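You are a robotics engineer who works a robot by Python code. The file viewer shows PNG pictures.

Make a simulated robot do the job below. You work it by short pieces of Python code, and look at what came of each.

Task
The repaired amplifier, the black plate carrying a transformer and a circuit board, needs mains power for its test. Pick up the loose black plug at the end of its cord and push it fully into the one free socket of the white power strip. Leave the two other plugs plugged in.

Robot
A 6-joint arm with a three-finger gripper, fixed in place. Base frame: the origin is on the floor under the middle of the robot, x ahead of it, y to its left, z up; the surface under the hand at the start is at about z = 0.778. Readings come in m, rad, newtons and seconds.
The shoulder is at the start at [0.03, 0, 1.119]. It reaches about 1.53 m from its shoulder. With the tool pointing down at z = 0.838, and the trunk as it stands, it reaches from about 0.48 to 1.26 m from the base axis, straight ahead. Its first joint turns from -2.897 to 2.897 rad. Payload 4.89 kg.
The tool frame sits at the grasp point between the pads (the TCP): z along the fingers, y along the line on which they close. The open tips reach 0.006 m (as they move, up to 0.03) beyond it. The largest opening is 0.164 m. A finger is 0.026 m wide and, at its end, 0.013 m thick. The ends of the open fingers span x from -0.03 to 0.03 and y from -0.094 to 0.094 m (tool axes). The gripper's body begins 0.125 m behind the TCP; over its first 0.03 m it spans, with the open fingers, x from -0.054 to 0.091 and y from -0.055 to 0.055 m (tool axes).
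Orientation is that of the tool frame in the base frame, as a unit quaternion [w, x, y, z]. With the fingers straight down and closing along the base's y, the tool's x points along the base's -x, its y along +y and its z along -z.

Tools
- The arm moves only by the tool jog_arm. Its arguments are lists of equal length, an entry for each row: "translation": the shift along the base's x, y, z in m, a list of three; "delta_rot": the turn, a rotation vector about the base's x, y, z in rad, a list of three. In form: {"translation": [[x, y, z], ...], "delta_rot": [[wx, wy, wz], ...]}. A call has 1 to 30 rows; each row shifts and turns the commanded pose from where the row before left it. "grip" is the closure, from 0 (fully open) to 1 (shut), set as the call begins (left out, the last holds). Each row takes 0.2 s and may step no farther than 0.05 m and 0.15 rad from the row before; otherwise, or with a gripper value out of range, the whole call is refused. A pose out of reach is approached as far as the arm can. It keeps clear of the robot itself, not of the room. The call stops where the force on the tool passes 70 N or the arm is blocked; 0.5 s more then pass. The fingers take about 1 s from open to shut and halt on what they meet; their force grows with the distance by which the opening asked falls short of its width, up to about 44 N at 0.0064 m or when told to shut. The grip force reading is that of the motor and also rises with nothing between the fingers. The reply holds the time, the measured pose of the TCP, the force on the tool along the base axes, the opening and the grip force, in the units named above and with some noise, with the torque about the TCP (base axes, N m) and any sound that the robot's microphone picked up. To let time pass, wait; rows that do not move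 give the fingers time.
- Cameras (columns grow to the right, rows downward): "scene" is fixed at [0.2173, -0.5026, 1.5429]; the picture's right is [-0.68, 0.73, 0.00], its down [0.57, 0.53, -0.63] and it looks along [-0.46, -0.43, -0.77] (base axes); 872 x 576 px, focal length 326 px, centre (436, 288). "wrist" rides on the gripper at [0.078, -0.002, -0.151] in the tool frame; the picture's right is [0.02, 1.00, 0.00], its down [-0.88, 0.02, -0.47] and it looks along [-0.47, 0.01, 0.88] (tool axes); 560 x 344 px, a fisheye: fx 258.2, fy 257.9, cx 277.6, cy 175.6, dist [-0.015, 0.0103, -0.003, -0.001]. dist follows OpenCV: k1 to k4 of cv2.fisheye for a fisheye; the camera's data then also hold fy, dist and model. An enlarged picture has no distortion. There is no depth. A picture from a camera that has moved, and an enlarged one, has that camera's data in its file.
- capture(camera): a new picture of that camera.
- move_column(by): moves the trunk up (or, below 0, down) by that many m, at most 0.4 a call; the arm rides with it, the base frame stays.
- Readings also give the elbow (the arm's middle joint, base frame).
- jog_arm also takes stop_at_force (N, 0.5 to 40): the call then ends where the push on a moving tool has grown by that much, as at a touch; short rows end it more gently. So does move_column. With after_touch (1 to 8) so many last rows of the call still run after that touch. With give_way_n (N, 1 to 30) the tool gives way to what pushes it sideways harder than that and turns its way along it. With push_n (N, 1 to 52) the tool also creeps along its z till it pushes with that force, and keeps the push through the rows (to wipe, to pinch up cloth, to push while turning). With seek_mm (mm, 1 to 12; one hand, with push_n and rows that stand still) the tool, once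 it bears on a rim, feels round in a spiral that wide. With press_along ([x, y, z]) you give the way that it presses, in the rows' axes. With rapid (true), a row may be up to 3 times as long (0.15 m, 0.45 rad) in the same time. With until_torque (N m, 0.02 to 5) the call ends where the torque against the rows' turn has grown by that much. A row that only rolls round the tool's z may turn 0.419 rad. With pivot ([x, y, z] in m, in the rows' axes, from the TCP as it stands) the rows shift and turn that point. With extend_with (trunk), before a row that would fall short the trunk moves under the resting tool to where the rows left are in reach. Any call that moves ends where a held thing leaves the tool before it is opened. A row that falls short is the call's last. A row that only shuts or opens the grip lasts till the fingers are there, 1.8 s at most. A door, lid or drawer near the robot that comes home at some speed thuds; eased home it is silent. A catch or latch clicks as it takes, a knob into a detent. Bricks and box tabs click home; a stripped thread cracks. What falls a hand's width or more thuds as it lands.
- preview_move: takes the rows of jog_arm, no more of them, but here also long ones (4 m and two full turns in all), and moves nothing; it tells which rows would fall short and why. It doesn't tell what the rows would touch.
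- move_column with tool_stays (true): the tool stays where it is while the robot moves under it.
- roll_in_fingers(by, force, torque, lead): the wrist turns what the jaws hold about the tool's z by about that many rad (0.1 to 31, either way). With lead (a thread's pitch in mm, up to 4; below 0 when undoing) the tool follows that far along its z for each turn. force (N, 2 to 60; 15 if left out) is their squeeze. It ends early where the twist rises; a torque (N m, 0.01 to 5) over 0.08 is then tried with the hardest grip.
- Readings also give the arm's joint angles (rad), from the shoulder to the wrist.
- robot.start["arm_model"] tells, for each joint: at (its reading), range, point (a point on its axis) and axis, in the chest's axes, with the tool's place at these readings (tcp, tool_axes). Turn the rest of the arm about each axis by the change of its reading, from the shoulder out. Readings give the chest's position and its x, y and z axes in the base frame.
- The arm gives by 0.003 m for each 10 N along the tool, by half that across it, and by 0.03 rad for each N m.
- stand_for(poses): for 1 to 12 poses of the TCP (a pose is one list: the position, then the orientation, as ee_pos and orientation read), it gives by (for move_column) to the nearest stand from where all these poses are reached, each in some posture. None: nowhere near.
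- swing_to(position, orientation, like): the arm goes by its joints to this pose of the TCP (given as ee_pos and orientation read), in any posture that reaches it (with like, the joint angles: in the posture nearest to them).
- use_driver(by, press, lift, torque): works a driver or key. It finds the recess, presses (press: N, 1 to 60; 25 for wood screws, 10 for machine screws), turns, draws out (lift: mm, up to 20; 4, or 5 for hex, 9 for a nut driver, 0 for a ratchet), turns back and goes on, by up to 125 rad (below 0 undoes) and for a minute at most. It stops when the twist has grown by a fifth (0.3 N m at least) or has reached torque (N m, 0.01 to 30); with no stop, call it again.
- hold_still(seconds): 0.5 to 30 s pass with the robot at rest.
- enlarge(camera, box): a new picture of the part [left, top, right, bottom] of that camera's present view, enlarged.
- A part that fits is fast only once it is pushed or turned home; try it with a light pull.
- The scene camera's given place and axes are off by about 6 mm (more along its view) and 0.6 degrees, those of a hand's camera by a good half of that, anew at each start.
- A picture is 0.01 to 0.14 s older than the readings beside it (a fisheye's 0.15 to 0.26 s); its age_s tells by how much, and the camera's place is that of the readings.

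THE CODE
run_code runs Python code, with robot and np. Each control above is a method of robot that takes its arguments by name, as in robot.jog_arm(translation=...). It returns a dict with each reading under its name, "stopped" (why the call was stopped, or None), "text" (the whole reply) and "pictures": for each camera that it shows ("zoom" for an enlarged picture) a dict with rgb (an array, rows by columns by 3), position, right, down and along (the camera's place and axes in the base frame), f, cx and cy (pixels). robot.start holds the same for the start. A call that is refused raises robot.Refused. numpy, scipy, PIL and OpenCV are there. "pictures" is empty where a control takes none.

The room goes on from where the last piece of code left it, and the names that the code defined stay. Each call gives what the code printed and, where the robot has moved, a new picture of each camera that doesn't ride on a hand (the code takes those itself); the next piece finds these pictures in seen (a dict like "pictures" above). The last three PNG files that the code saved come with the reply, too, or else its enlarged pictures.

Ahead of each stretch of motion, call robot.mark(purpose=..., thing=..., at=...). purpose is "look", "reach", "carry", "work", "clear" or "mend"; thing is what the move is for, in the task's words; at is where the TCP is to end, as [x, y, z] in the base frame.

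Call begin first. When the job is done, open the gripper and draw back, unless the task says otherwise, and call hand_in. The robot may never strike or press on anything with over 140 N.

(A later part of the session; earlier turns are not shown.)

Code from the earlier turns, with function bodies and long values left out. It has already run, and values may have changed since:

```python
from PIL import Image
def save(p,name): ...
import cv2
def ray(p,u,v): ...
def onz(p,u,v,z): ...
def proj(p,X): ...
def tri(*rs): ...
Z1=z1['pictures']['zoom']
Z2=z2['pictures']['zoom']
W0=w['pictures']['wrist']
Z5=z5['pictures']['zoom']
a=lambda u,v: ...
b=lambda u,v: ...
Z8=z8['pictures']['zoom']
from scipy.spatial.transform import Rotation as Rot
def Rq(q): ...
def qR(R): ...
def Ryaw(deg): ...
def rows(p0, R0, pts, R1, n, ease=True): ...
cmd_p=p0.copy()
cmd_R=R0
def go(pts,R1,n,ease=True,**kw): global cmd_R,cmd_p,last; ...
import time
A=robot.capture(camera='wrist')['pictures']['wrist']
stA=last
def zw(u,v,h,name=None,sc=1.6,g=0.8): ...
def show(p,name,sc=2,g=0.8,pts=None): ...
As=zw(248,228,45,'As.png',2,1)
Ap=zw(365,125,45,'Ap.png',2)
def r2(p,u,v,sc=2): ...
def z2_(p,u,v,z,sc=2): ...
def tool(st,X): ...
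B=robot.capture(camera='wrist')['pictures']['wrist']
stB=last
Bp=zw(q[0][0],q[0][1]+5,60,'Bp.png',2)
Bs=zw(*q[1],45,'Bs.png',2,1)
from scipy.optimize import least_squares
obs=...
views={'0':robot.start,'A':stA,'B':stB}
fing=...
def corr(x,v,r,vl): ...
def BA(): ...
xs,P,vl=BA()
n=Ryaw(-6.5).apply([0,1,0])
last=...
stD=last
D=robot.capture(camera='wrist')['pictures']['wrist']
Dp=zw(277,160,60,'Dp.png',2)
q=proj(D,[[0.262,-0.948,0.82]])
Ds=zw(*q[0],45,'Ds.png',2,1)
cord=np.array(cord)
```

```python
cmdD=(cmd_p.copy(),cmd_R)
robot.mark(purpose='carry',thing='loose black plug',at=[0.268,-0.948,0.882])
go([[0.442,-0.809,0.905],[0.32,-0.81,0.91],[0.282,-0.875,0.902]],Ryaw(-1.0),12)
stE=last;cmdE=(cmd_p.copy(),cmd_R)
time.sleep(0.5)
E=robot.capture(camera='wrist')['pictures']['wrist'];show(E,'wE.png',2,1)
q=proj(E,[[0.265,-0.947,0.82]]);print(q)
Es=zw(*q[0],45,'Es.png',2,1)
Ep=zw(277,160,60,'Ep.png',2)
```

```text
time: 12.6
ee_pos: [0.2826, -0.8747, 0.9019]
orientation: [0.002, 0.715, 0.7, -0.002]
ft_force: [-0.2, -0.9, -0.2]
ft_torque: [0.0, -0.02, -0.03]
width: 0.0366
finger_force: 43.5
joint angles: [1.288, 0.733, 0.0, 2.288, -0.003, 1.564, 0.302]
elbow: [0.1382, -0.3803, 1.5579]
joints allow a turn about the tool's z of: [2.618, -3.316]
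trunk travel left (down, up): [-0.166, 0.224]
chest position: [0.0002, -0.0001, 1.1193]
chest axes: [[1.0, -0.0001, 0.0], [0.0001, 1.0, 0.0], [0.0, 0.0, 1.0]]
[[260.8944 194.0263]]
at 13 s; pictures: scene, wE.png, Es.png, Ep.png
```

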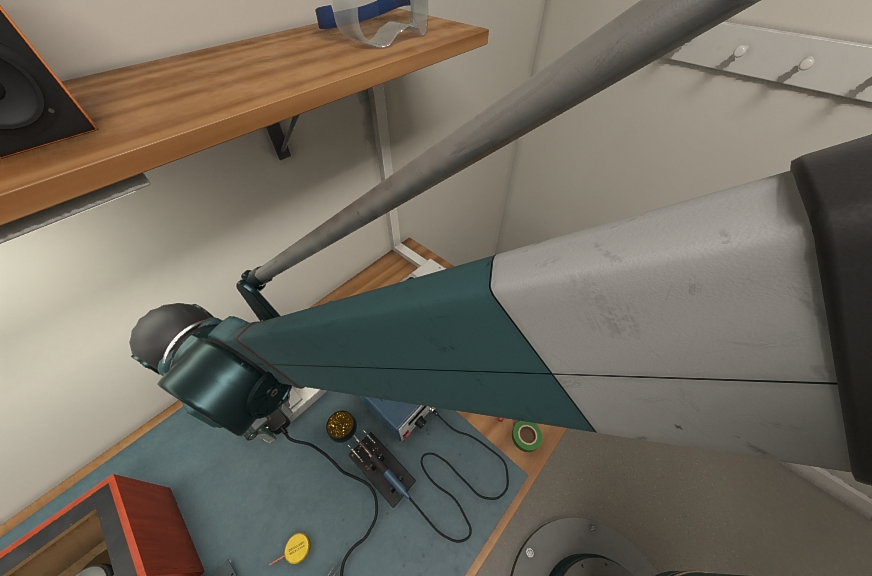

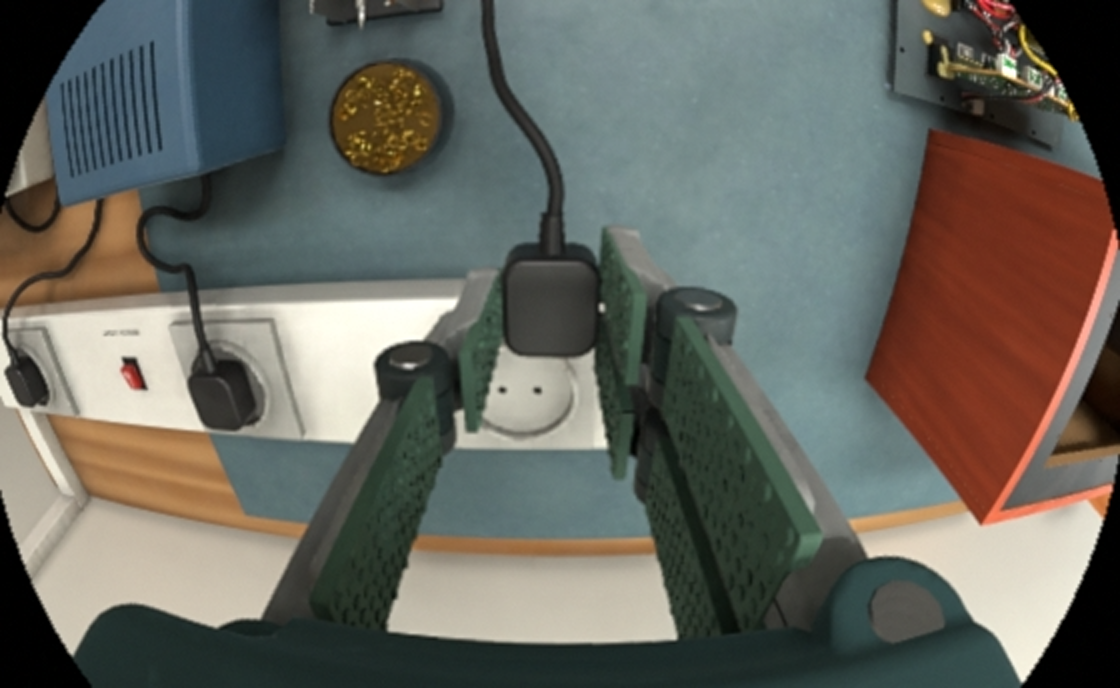

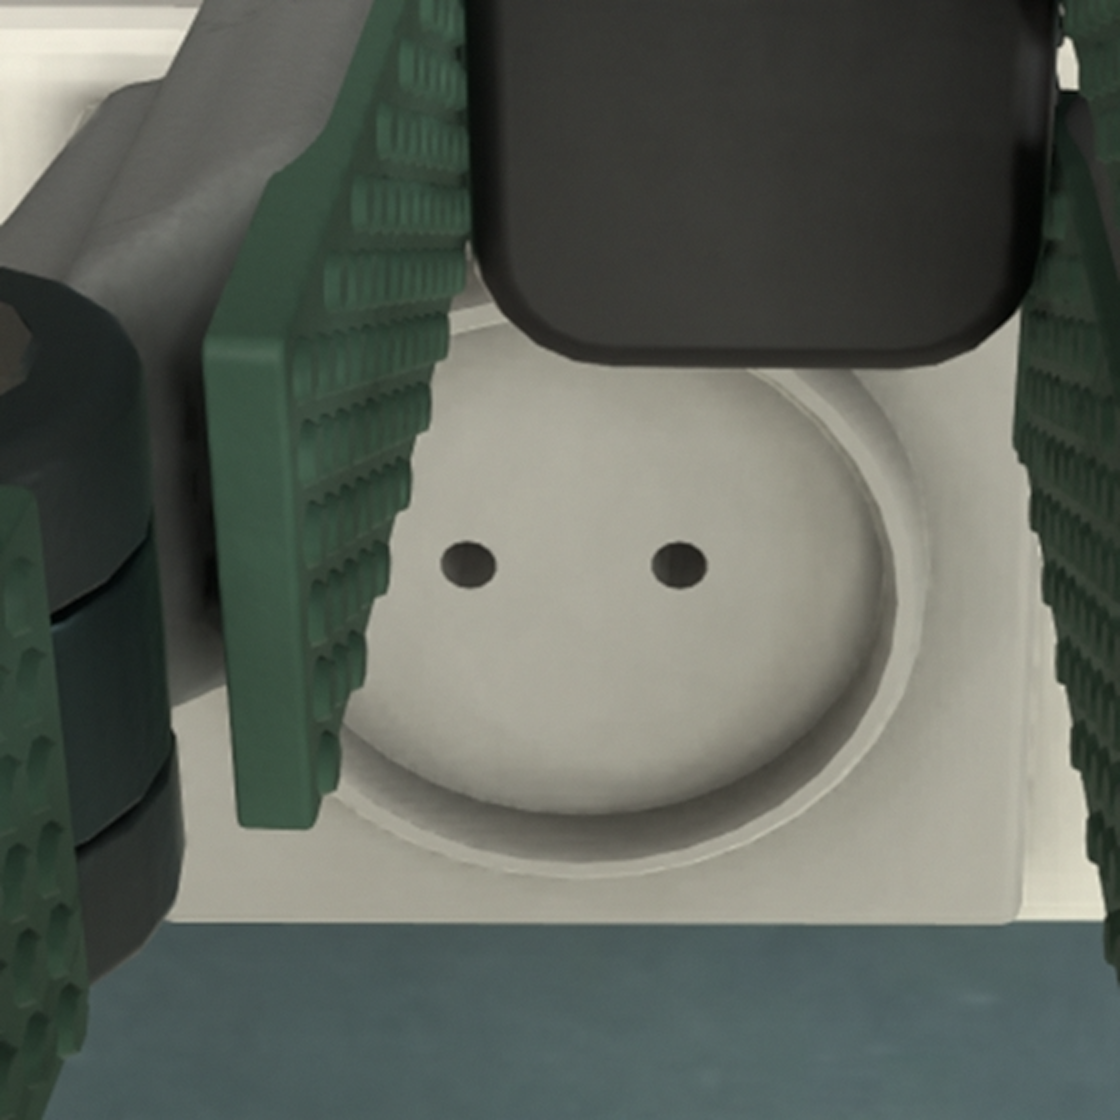

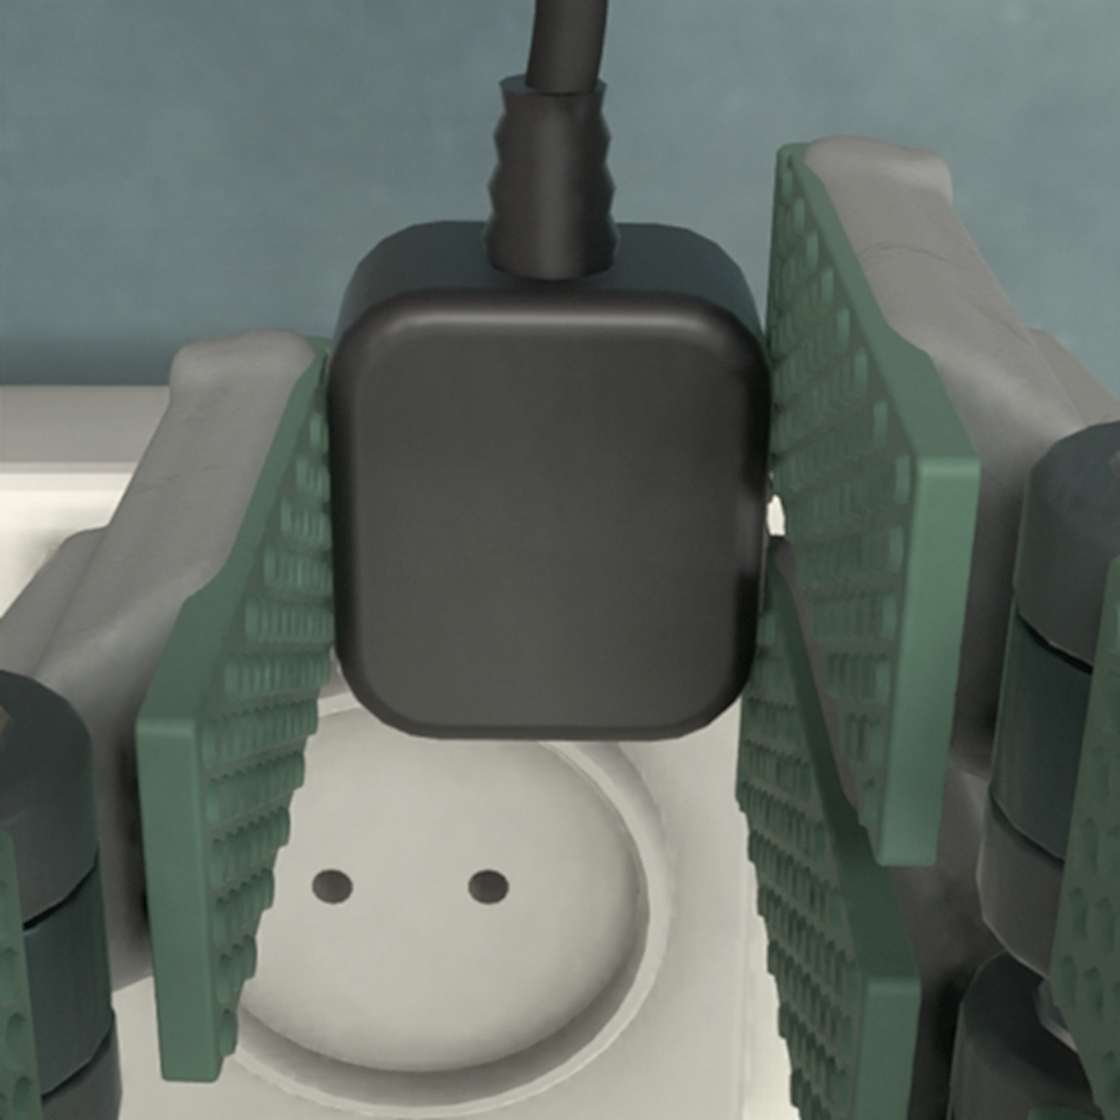

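```python
def blob(p,u,v,sc=2,h=20):
    u=int(u/sc);v=int(v/sc);g=p['rgb'][v-h:v+h+1,u-h:u+h+1].astype(float).mean(2)
    bg=np.median(g[[0,-1],:]);w_=np.clip((0.85*bg-g)/(0.35*bg),0,1)
    yy,xx=np.mgrid[-h:h+1,-h:h+1];return u+(w_*xx).sum()/w_.sum(),v+(w_*yy).sum()/w_.sum()
views.update(D=stD,E=stE)
obs['h1']=[('A',ray(As,*blob(As,514,577,h=14))),('B',ray(Bs,*blob(Bs,568,508,h=12))),('S',ray(Z2,*blob(Z2,344,267,1,12))),('D',ray(Ds,*blob(Ds,653,457,h=13))),('E',ray(Es,*blob(Es,468,564)))]
obs['h2']=[('A',ray(As,*blob(As,650,568,h=14))),('S',ray(Z2,*blob(Z2,300,302,1,12))),('E',ray(Es,*blob(Es,679,565)))]
obs['c1'].append(('D',r2(Ds,326,277)));obs['c2'].append(('D',r2(Ds,573,630)));obs['c3'].append(('D',r2(Ds,884,235)));obs['c4'].append(('E',r2(Es,1017,922)))
obs['speck'].append(('D',r2(Dp,795,78)));obs['boot'].append(('D',r2(Dp,553,84)))
def BA():
    vl=list(views);names=list(obs);n0=14+6*len(vl)
    X0=np.concatenate([tri(*[r for _,r in obs[k]])[0] for k in names])
    def res(x):
        r=[x[0:3]/0.003,x[3:6]/0.005,x[6:9]/0.006,x[9:12]/0.009,[(x[12]-0.0295)/0.001,(x[13]-0.0511)/0.0005]]
        for i in range(len(vl)): r+= [x[14+6*i:17+6*i]/0.0006,x[17+6*i:20+6*i]/0.0015]
        P=dict(zip(names,x[n0:].reshape(-1,3)))
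        r.append([(np.linalg.norm(P['h1']-P['h2'])-0.019)/0.00006,(P['h1'][2]-P['h2'][2])/0.00005]+[(P[c][2]-P['h1'][2]+0.0003)/0.0004 for c in ('c1','c2','c3','c4')])
        for k in names:
            for v,ry in obs[k]:
                o,d=corr(x,v,ry,vl);r.append(np.cross(P[k]-o,d)/(0.0001 if k[0]=='h' else 0.0005))
        for ry,t in fing:
            o,d=corr(x,'B',ry,vl);i=14+6*vl.index('B')
            X=np.array(stB['ee_pos'])+x[i:i+3]+Rq(stB['orientation']).apply(np.array([t[0],t[1]*x[13]/2,x[12]])+[-0.0012,-0.0008,0])
            r.append(np.cross(X-o,d)/0.0006)
        return np.concatenate(r)
    s=least_squares(res,np.r_[np.zeros(12),0.03,0.051,np.zeros(n0-14),X0],x_scale=0.001)
    sd=np.sqrt(np.diag(np.linalg.inv(s.jac.T@s.jac)))
    print('cost',2*s.cost,'wrist',s.x[:6],'scene',s.x[6:12],s.x[12:14]);print(s.x[14:n0].reshape(-1,6))
    P=dict(zip(names,s.x[n0:].reshape(-1,3)))
    for k,e in zip(names,sd[n0:].reshape(-1,3)): print(k,P[k],e)
    return s.x,P,vl
xs,P,vl=BA()
for v,c in (('0',W0),('A',A),('B',B),('D',D),('E',E)):
    R=Rq(views[v]['orientation']).inv();print(v,tool(views[v],c['position']),R.apply(c['along']),R.apply(c['right']), 'tool z',R.inv().apply([0,0,1]))
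def cz(v,ry,z): o,d=corr(xs,v,ry,vl);return o+d*(z-o[2])/d[2]
H=(P['h1']+P['h2'])/2;dd=P['h2']-P['h1'];print('H',H,np.degrees(np.arctan2(dd[1],dd[0])))
e1=cz('E',r2(Es,200,921),H[2]);e2=cz('E',r2(Es,1000,924),H[2]);print('edge yaw',np.degrees(np.arctan2(*(e2-e1)[1::-1])))
zt=P['top'][2]-0.839+0.902
Ed=np.array([cz('E',r2(Ep,*q),zt-0.0015) for q in [(329,400),(333,630),(769,400),(760,630),(430,290),(670,293),(440,739),(660,741)]]);print(Ed)
Eb=np.array([cz('E',r2(Ep,*q),zt-0.0225) for q in [(440,221),(660,224)]]);print(Eb)
print('plug yaw',np.degrees(np.arctan2(*(Ed[7]-Ed[6])[1::-1])),np.degrees(np.arctan2(*(Ed[5]-Ed[4])[1::-1])))
print('ring',cz('E',r2(Es,590,814),H[2]),[cz('E',r2(Es,590,862),H[2]+h) for h in (0.004,0.005,0.006)])
```

```text
cost 49.93360101536868 wrist [-0.0009  0.0019 -0.0003  0.001  -0.0038 -0.0023] scene [ 0.0031 -0.0033 -0.0006  0.0033 -0.004  -0.0113] [0.0295 0.0512]
[[ 0.     -0.0001  0.0001 -0.0003 -0.0003 -0.0003]
 [-0.0003 -0.      0.0004 -0.0011  0.0013  0.0012]
 [ 0.0008 -0.     -0.0002  0.0003 -0.0017  0.0006]
 [-0.0007 -0.0001  0.0001  0.0001  0.0003 -0.0012]
 [ 0.0001  0.0003 -0.0003  0.0007 -0.0001 -0.0001]]
h1 [ 0.2566 -0.951   0.8191] [0.0007 0.0009 0.0019]
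h2 [ 0.2756 -0.9511  0.8191] [0.0007 0.0009 0.0019]
c1 [ 0.2253 -0.9094  0.8185] [0.0008 0.0009 0.0019]
c2 [ 0.225  -0.9917  0.8188] [0.0008 0.0011 0.0019]
c3 [ 0.3072 -0.9096  0.8186] [0.0007 0.0009 0.0019]
c4 [ 0.3075 -0.992   0.8188] [0.0007 0.0011 0.0019]
screw [ 0.3211 -0.951   0.8109] [0.0007 0.0022 0.0033]
amp [ 0.4767 -0.7736  0.7892] [0.0009 0.001  0.003 ]
speck [ 0.4709 -0.7847  0.7817] [0.0007 0.001  0.0029]
boot [ 0.4496 -0.7758  0.8128] [0.0006 0.0008 0.0022]
top [ 0.445  -0.8092  0.8225] [0.0007 0.0009 0.0022]
rib1 [ 0.4262 -0.8127  0.8186] [0.0006 0.0009 0.0021]
rib4 [ 0.4278 -0.8009  0.8188] [0.0006 0.0009 0.0021]
box [ 0.5161 -0.7916  0.779 ] [0.003  0.0024 0.0067]
0 [ 0.0794 -0.0021 -0.1511] [-0.4745  0.0076  0.8803] [0.0205 0.9998 0.0024] tool z [-0.002  0.002 -1.   ]
A [ 0.0776 -0.0031 -0.1501] [-0.4714  0.0104  0.8819] [ 0.0221  0.9998 -0.0002] tool z [-0.0015 -0.0013 -1.    ]
B [ 0.0763 -0.0033 -0.1513] [-0.4731  0.0104  0.881 ] [0.0226 0.9998 0.0002] tool z [-0.0028  0.0002 -1.    ]
D [ 0.0761 -0.0004 -0.1508] [-0.4716  0.0108  0.8818] [0.0235 0.9997 0.0001] tool z [-0.0015 -0.0013 -1.    ]
E [ 0.0768 -0.0011 -0.1513] [-0.475   0.0094  0.88  ] [0.0221 0.9998 0.0012] tool z [-0.0001 -0.0057 -1.    ]
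H [ 0.2661 -0.9511  0.8191] -0.10622544052065903
edge yaw 0.011835964508916597
[[ 0.2663 -0.8631  0.884 ]
 [ 0.2657 -0.8833  0.884 ]
 [ 0.3008 -0.863   0.884 ]
 [ 0.301  -0.8831  0.884 ]
 [ 0.2745 -0.8541  0.884 ]
 [ 0.2928 -0.8543  0.884 ]
 [ 0.2743 -0.8936  0.884 ]
 [ 0.293  -0.8937  0.884 ]]
[[ 0.2742 -0.8551  0.863 ]
 [ 0.2928 -0.8553  0.863 ]]
plug yaw -0.347455099508648 -0.5220831631240914
ring [ 0.2668 -0.9791  0.8191] [array([ 0.267 , -0.9817,  0.8231]), array([ 0.2671, -0.9809,  0.8241]), array([ 0.2671, -0.9801,  0.8251])]
at 13 s; pictures: none, as the robot has not moved
```

```python
robot.mark(purpose='carry',thing='loose black plug',at=[0.2646,-0.9517,0.885])
go([[0.266,-0.945,0.902],[0.2646,-0.9517,0.900],[0.2646,-0.9517,0.885]],Ryaw(-0.6),7)
stF=last;cmdF=(cmd_p.copy(),cmd_R)
time.sleep(0.5)
F=robot.capture(camera='wrist')['pictures']['wrist'];show(F,'wF.png',2,1)
Fp=zw(277,160,60,'Fp.png',2)
Fs=zw(277,125,50,'Fs.png',2,1)
```

```text
time: 14.3
ee_pos: [0.2648, -0.9531, 0.886]
orientation: [0.002, 0.712, 0.702, -0.002]
ft_force: [0.1, -0.3, -0.6]
ft_torque: [0.02, -0.03, -0.03]
width: 0.0362
finger_force: 43.2
joint angles: [1.328, 0.845, 0.0, 2.218, -0.003, 1.566, 0.257]
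elbow: [0.1374, -0.4292, 1.5117]
joints allow a turn about the tool's z of: [2.618, -3.142]
trunk travel left (down, up): [-0.166, 0.224]
chest position: [0.0002, -0.0002, 1.1193]
chest axes: [[1.0, 0.0, 0.0], [0.0, 1.0, 0.0001], [0.0, -0.0001, 1.0]]
at 14 s; pictures: scene, wF.png, Fp.png, Fs.png
```

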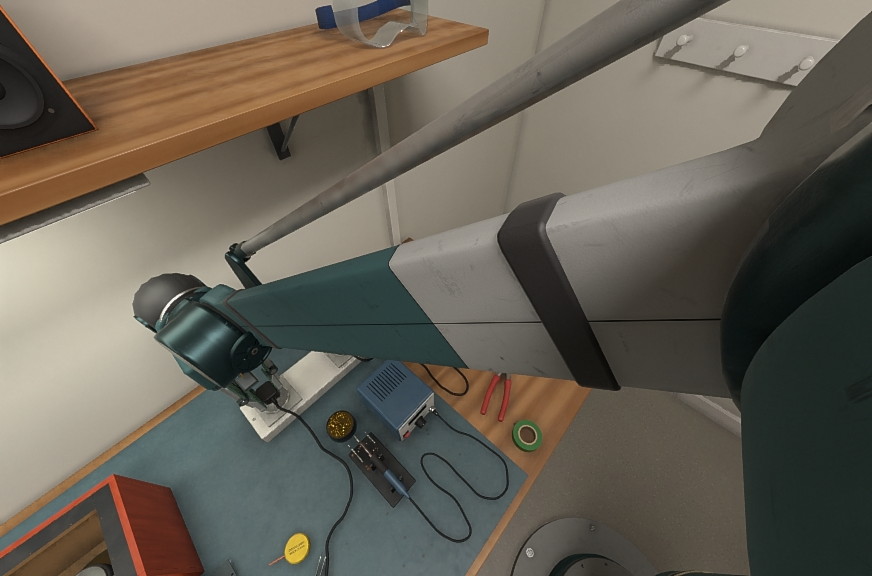

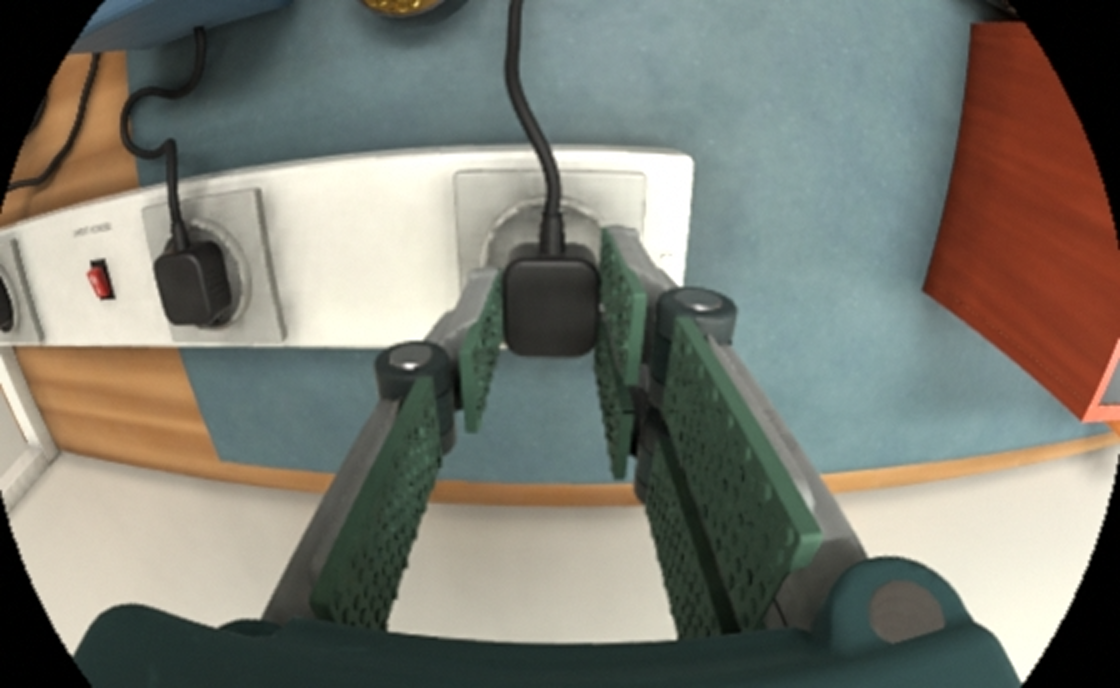

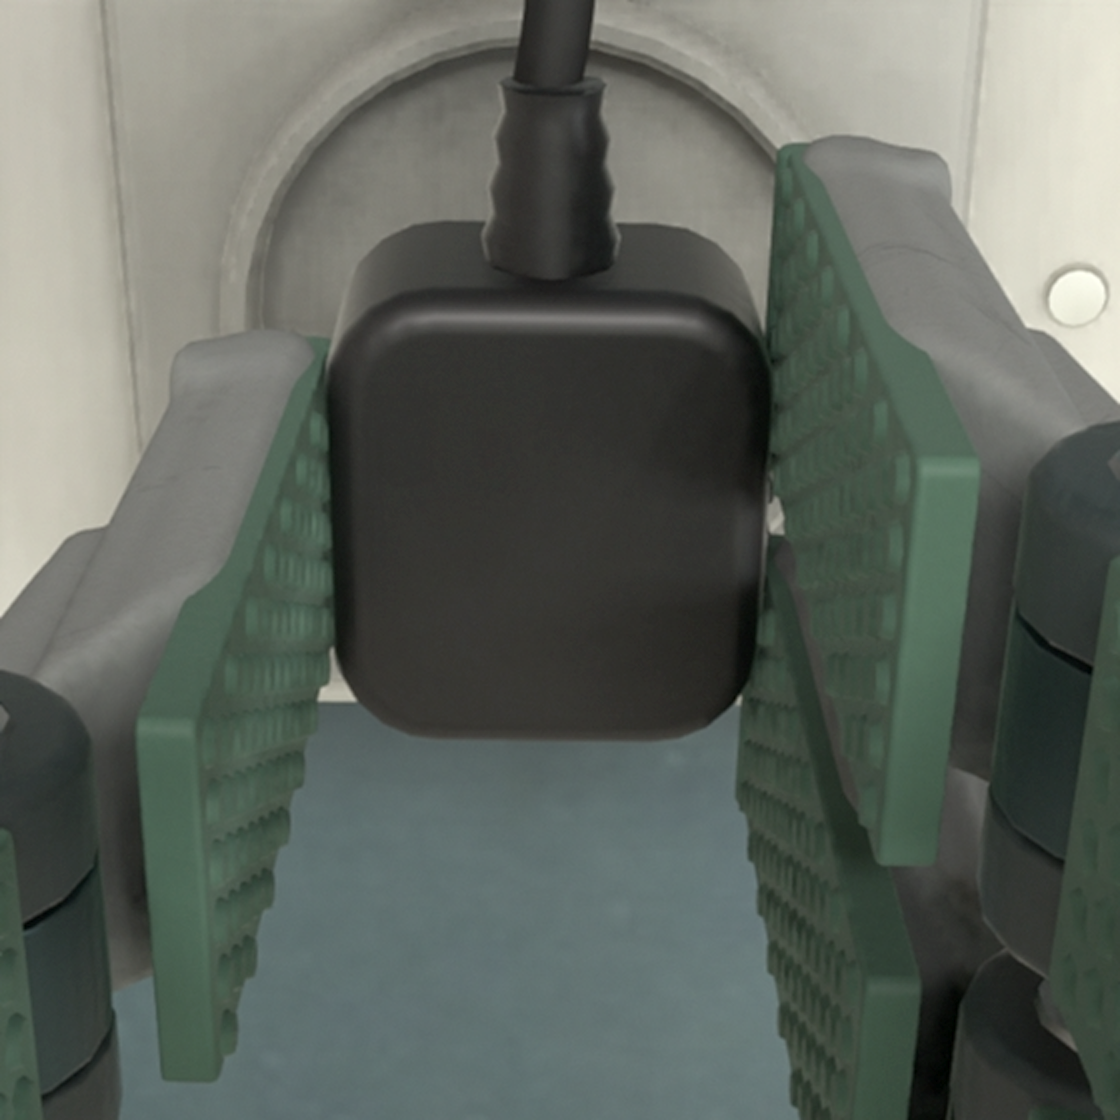

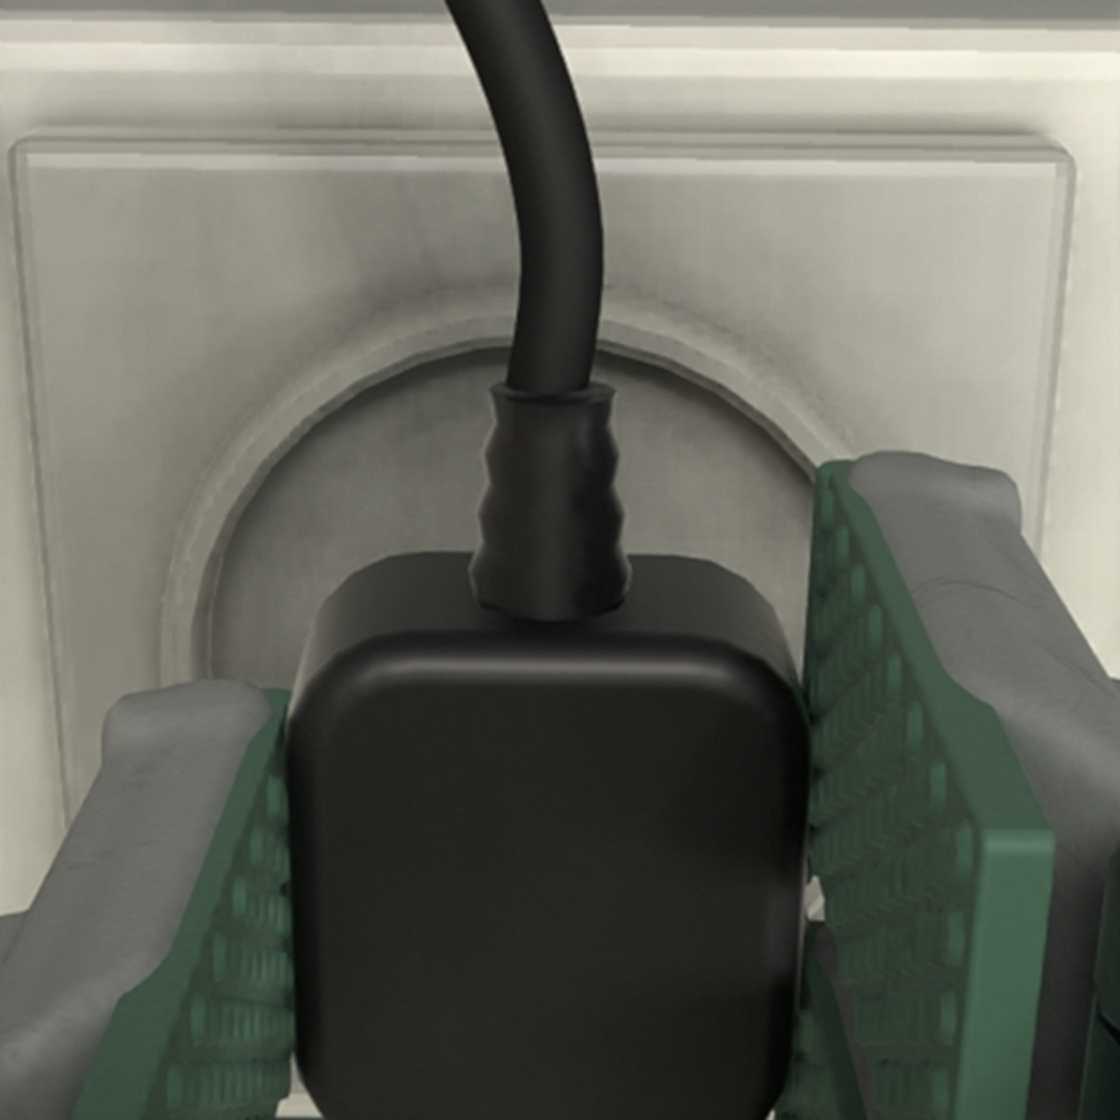

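```python
views['F']=stF
obs['c1'].append(('F',r2(Fs,15,146)));obs['c3'].append(('F',r2(Fs,1071,157)));obs['screw'].append(('F',r2(Fp,1078,297)))
xs,P,vl=BA();H=(P['h1']+P['h2'])/2;print(H)
print('plate edges\n',np.array([cz('F',r2(Fs,*q),H[2]-0.001) for q in [(12,200),(60,750),(1072,200),(1047,480),(200,141),(900,149)]]+[cz('F',r2(Fp,340,702),H[2]-0.0005)]))
zt=P['top'][2]-0.839+0.885
Ed=np.array([cz('F',r2(Fp,*q),zt-0.0015) for q in [(329,400),(333,630),(769,400),(760,630),(430,290),(670,293),(440,739),(660,741)]]);print(Ed[:4,0].mean(),Ed[4:,1].mean(),Ed[4:,1])
print(np.array([cz('F',r2(Fp,*q),zt-0.0225) for q in [(440,221),(660,224)]]))
T1=robot.enlarge(camera='scene',box=[200,380,500,576])['pictures']['zoom'];save(T1,'t1.png')
T2=robot.enlarge(camera='scene',box=[260,480,405,576])['pictures']['zoom'];save(T2,'t2.png')
T3=robot.enlarge(camera='scene',box=[225,350,365,450])['pictures']['zoom'];save(T3,'t3.png')
```

```text
cost 53.254950982504994 wrist [-0.0012  0.0019 -0.0001  0.0005 -0.003  -0.0011] scene [ 0.0028 -0.0035 -0.      0.004  -0.0042 -0.0123] [0.0295 0.0512]
[[ 0.     -0.      0.0001 -0.0002 -0.0004 -0.0001]
 [-0.0005 -0.      0.0003 -0.0011  0.0017  0.0012]
 [ 0.0008 -0.0001 -0.0003  0.0004 -0.0016  0.0006]
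 [-0.0007 -0.0001 -0.      0.0002  0.0003 -0.0013]
 [-0.0003  0.0003 -0.0003  0.0008  0.0003 -0.0004]
 [ 0.0006 -0.      0.0002 -0.0001 -0.0008  0.0001]]
h1 [ 0.256  -0.9514  0.8182] [0.0006 0.0008 0.0018]
h2 [ 0.2751 -0.9514  0.8182] [0.0006 0.0008 0.0018]
c1 [ 0.2248 -0.9097  0.8175] [0.0007 0.0008 0.0018]
c2 [ 0.2244 -0.992   0.8179] [0.0007 0.001  0.0018]
c3 [ 0.3066 -0.9099  0.8176] [0.0005 0.0008 0.0018]
c4 [ 0.3069 -0.9924  0.8178] [0.0006 0.001  0.0018]
screw [ 0.3205 -0.9513  0.81  ] [0.0006 0.0012 0.0023]
amp [ 0.4768 -0.7739  0.7881] [0.0009 0.001  0.0029]
speck [ 0.471  -0.7851  0.7805] [0.0007 0.0009 0.0028]
boot [ 0.4496 -0.7762  0.8118] [0.0006 0.0008 0.0021]
top [ 0.4449 -0.8096  0.8214] [0.0006 0.0009 0.0021]
rib1 [ 0.4261 -0.8131  0.8176] [0.0006 0.0009 0.0021]
rib4 [ 0.4277 -0.8013  0.8177] [0.0006 0.0008 0.0021]
box [ 0.5161 -0.792   0.7781] [0.003  0.0023 0.0067]
[ 0.2656 -0.9514  0.8182]
plate edges
 [[ 0.2242 -0.9139  0.8172]
 [ 0.2242 -0.9593  0.8172]
 [ 0.3068 -0.9131  0.8172]
 [ 0.307  -0.9352  0.8172]
 [ 0.2391 -0.9094  0.8172]
 [ 0.2932 -0.9095  0.8172]
 [ 0.2437 -0.9949  0.8177]]
0.2663862216152576 -0.9522651083594832 [-0.9324 -0.9325 -0.9721 -0.9721]
[[ 0.257  -0.9333  0.8449]
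 [ 0.2757 -0.9334  0.8449]]
at 14 s; pictures: t1.png, t2.png, t3.png
```

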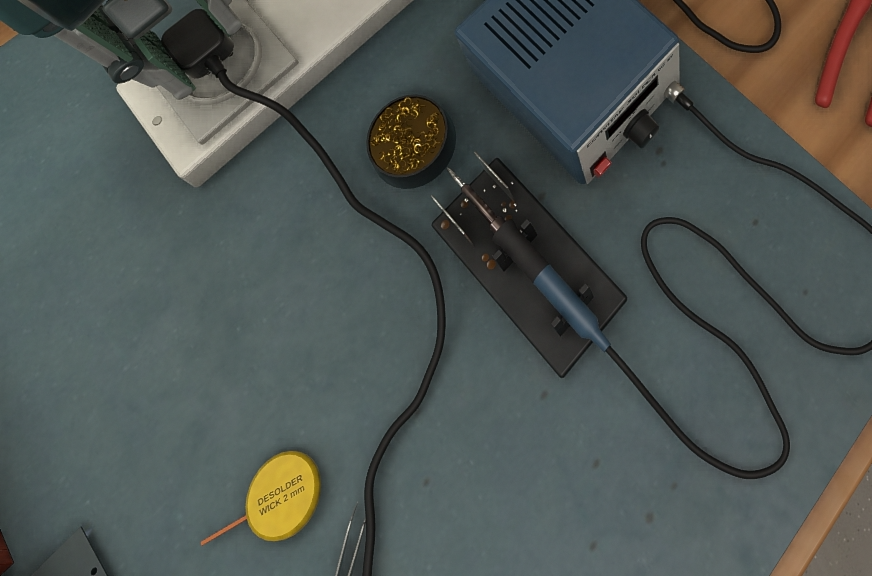

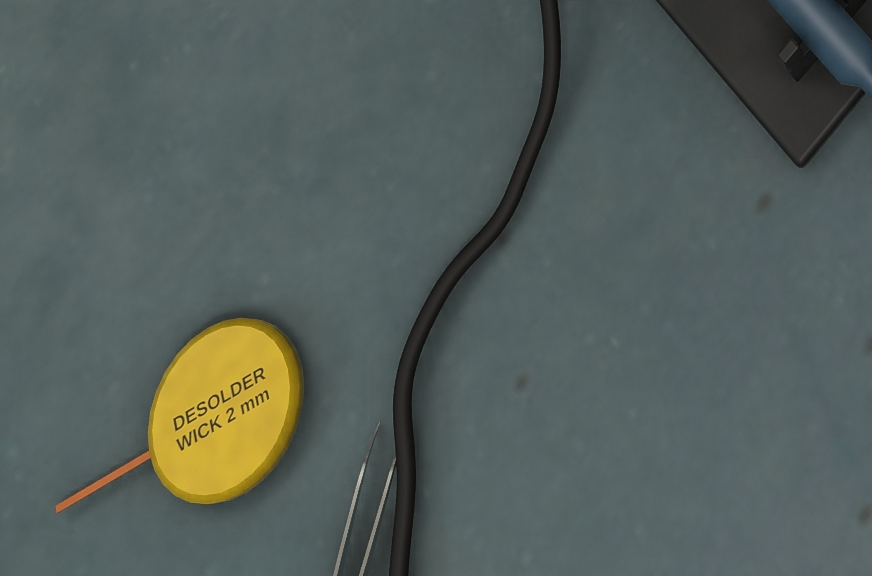

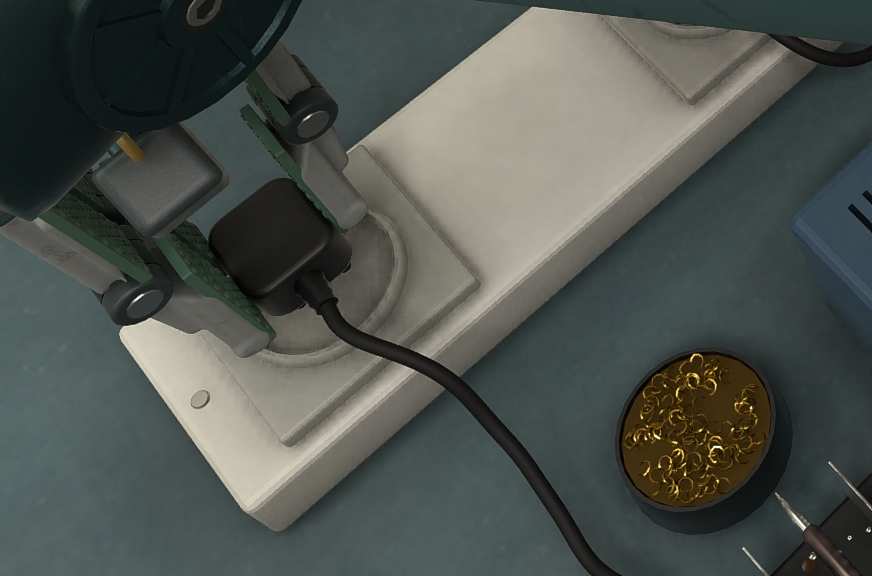

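```python
def ang(p,q1,q2,z=0.782):
    a1=onz(p,*q1,z);a2=onz(p,*q2,z);return a1,np.degrees(np.arctan2(*(a2-a1)[1::-1]))
print(ang(Z8,(412,534),(376,576)),ang(T1,(356,504),(336,576)),ang(T2,(379,422),(335,575)))
im=np.hstack([cv2.resize(p['rgb'][476:576,320:440],None,fx=6,fy=6,interpolation=cv2.INTER_CUBIC) for p in (Z8,T1)]);Image.fromarray(im).save('tw.png')
```

```text
(array([ 0.339 , -0.6198,  0.782 ]), np.float64(-0.1877968239866256)) (array([ 0.3541, -0.6572,  0.782 ]), np.float64(35.15961891130557)) (array([ 0.3527, -0.6575,  0.782 ]), np.float64(34.42175941684003))
at 14 s; pictures: tw.png
```

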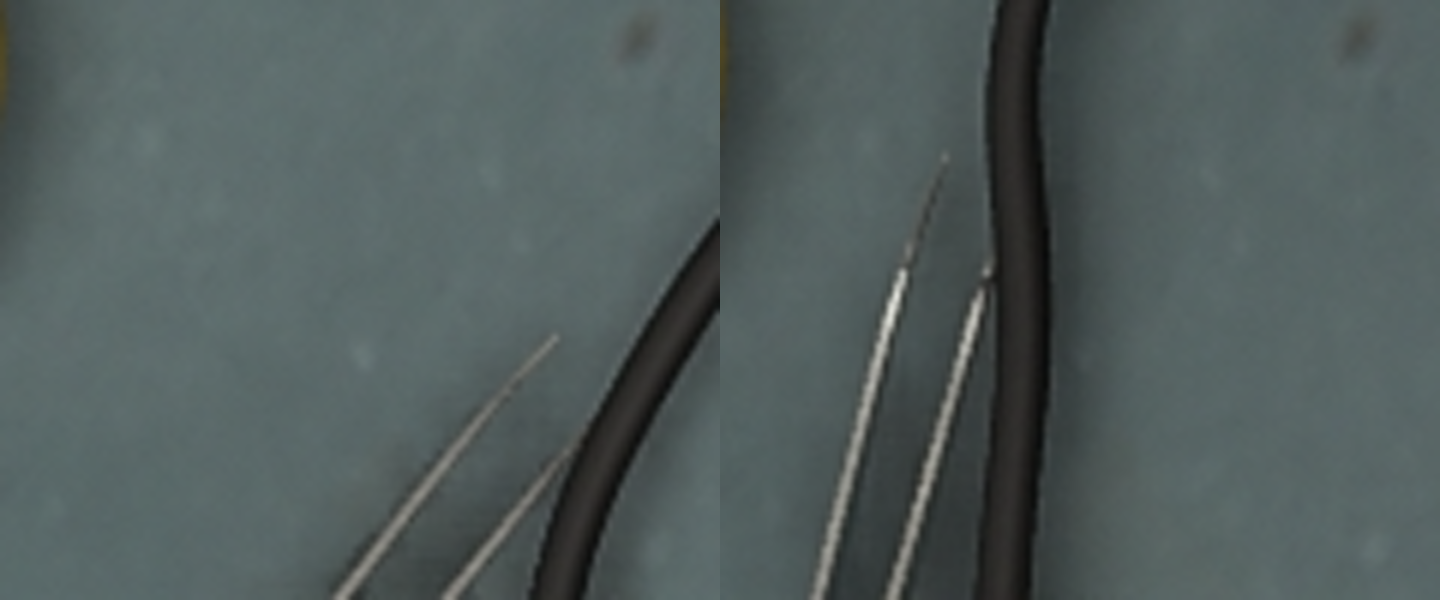

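```python
robot.mark(purpose='work',thing='black plug into the free socket',at=[0.2638,-0.9505,0.858])
tr=[[-0.0008,0.0012,-0.003]]+[[0,0,-0.002]]*11
last=robot.jog_arm(translation=tr,delta_rot=[[0,0,0]]*len(tr),stop_at_force=7);print(last['text'])
time.sleep(0.3)
Gp=zw(277,160,60,'Gp.png',2)
T3=robot.enlarge(camera='scene',box=[225,350,365,450])['pictures']['zoom']
def crop(p,name,x0=170,y0=150,s=280,sc=3):
    im=cv2.resize(p['rgb'][y0:y0+s,x0:x0+s],None,fx=sc,fy=sc,interpolation=cv2.INTER_CUBIC)
    Image.fromarray((255*(im/255.)**0.7).astype('uint8')).save(name)
crop(T3,'t3.png')
```

```text
time: 16.6
ee_pos: [0.2652, -0.9517, 0.8707]
orientation: [0.001, 0.711, 0.703, -0.002]
ft_force: [-0.2, 0.6, -5.2]
ft_torque: [0.02, 0.03, -0.01]
width: 0.0362
finger_force: 43.8
joint angles: [1.328, 0.857, 0.0, 2.239, -0.003, 1.567, 0.255]
elbow: [0.1383, -0.4326, 1.5076]
joints allow a turn about the tool's z of: [2.618, -3.142]
trunk travel left (down, up): [-0.166, 0.224]
chest position: [0.0003, -0.0003, 1.1192]
chest axes: [[1.0, 0.0, -0.0001], [0.0, 1.0, 0.0002], [0.0001, -0.0002, 1.0]]
stopped in row 9: the force on the tool changed by as much as was asked; the commanded pose now lies on the row's line, as far along as the tool got
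at 17 s; pictures: scene, Gp.png, t3.png
```

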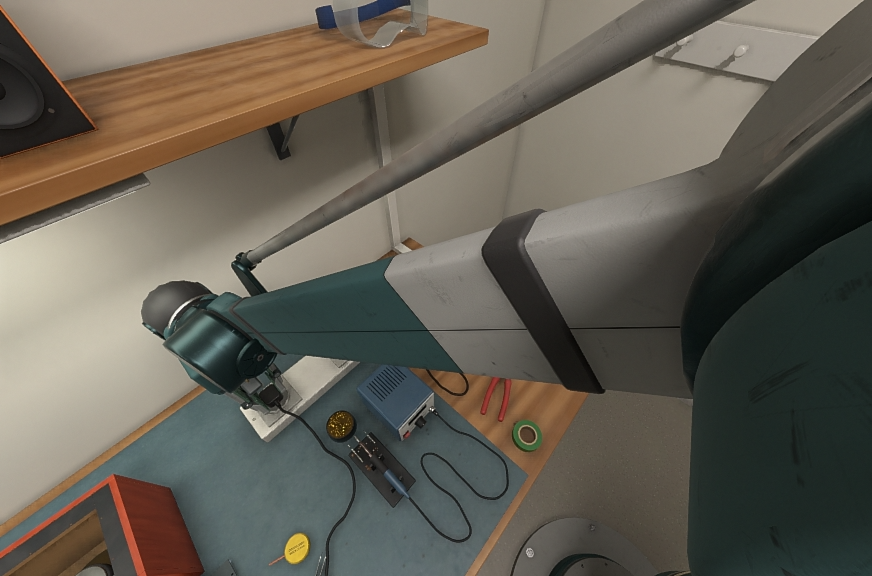

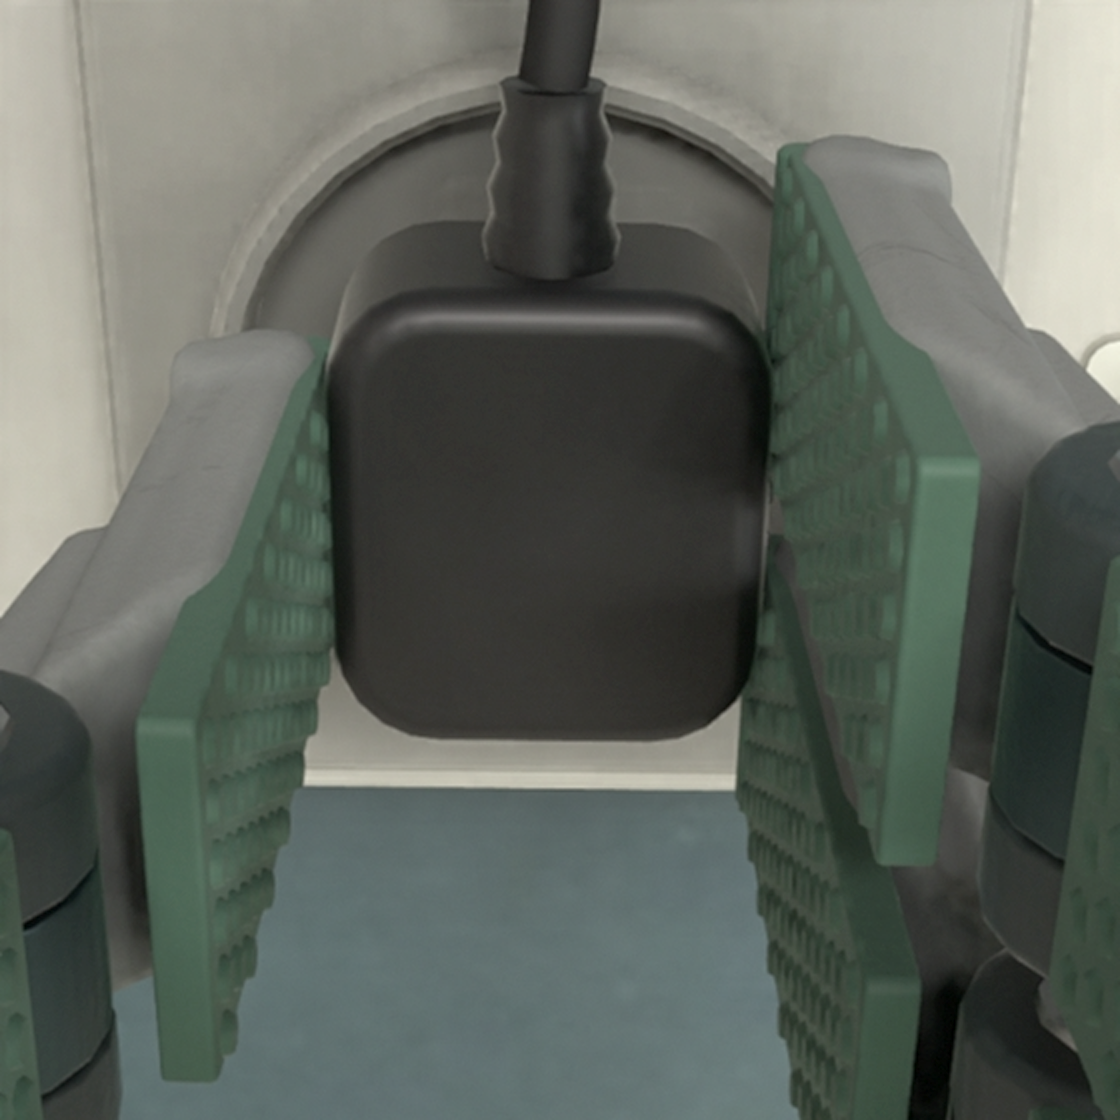

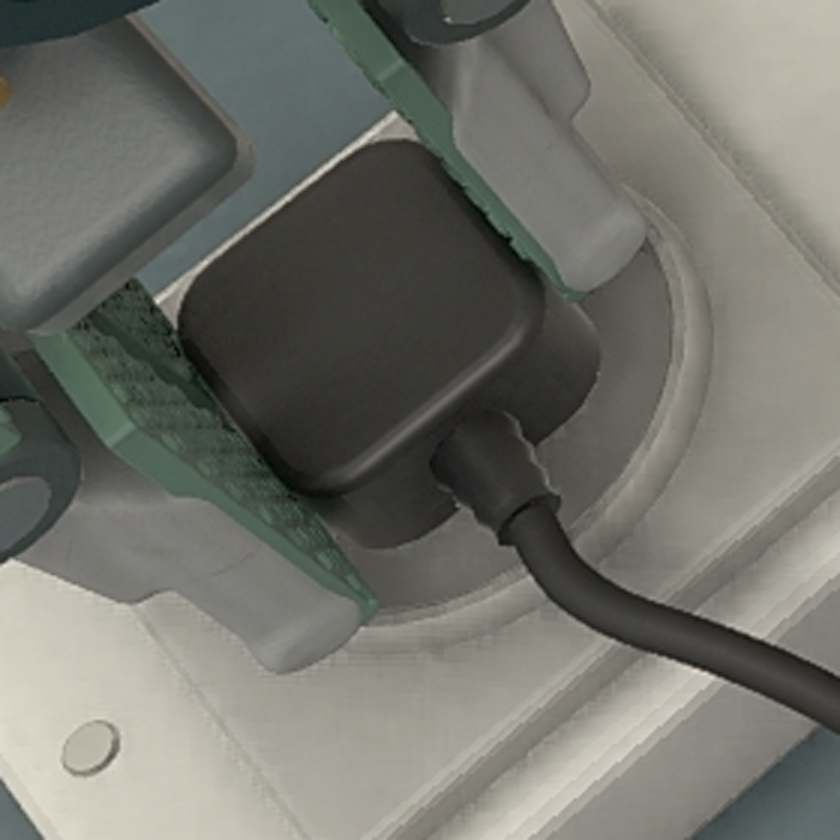

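```python
robot.mark(purpose='work',thing='black plug into the free socket',at=[0.2645,-0.951,0.858])
tr=[[0,0,-0.002]]*12
last=robot.jog_arm(translation=tr,delta_rot=[[0,0,0]]*len(tr),stop_at_force=38);print(last['text'])
time.sleep(0.3)
stG=last
Gp=zw(277,160,60,'Gp.png',2)
T3=robot.enlarge(camera='scene',box=[225,350,365,450])['pictures']['zoom'];crop(T3,'t3.png')
```

```text
time: 19.2
ee_pos: [0.2638, -0.9507, 0.8598]
orientation: [0.003, 0.711, 0.703, -0.001]
ft_force: [0.7, -3.5, 29.5]
ft_torque: [0.07, -0.17, 0.07]
width: 0.0362
finger_force: 44.0
joint angles: [1.33, 0.871, 0.0, 2.253, 0.002, 1.566, 0.251]
elbow: [0.1382, -0.4399, 1.5004]
joints allow a turn about the tool's z of: [2.618, -3.142]
trunk travel left (down, up): [-0.166, 0.224]
chest position: [0.0003, 0.0025, 1.1185]
chest axes: [[1.0, 0.0, 0.0004], [0.0, 1.0, -0.0011], [-0.0004, 0.0011, 1.0]]
heard: snap
at 19 s; pictures: scene, Gp.png, t3.png
```

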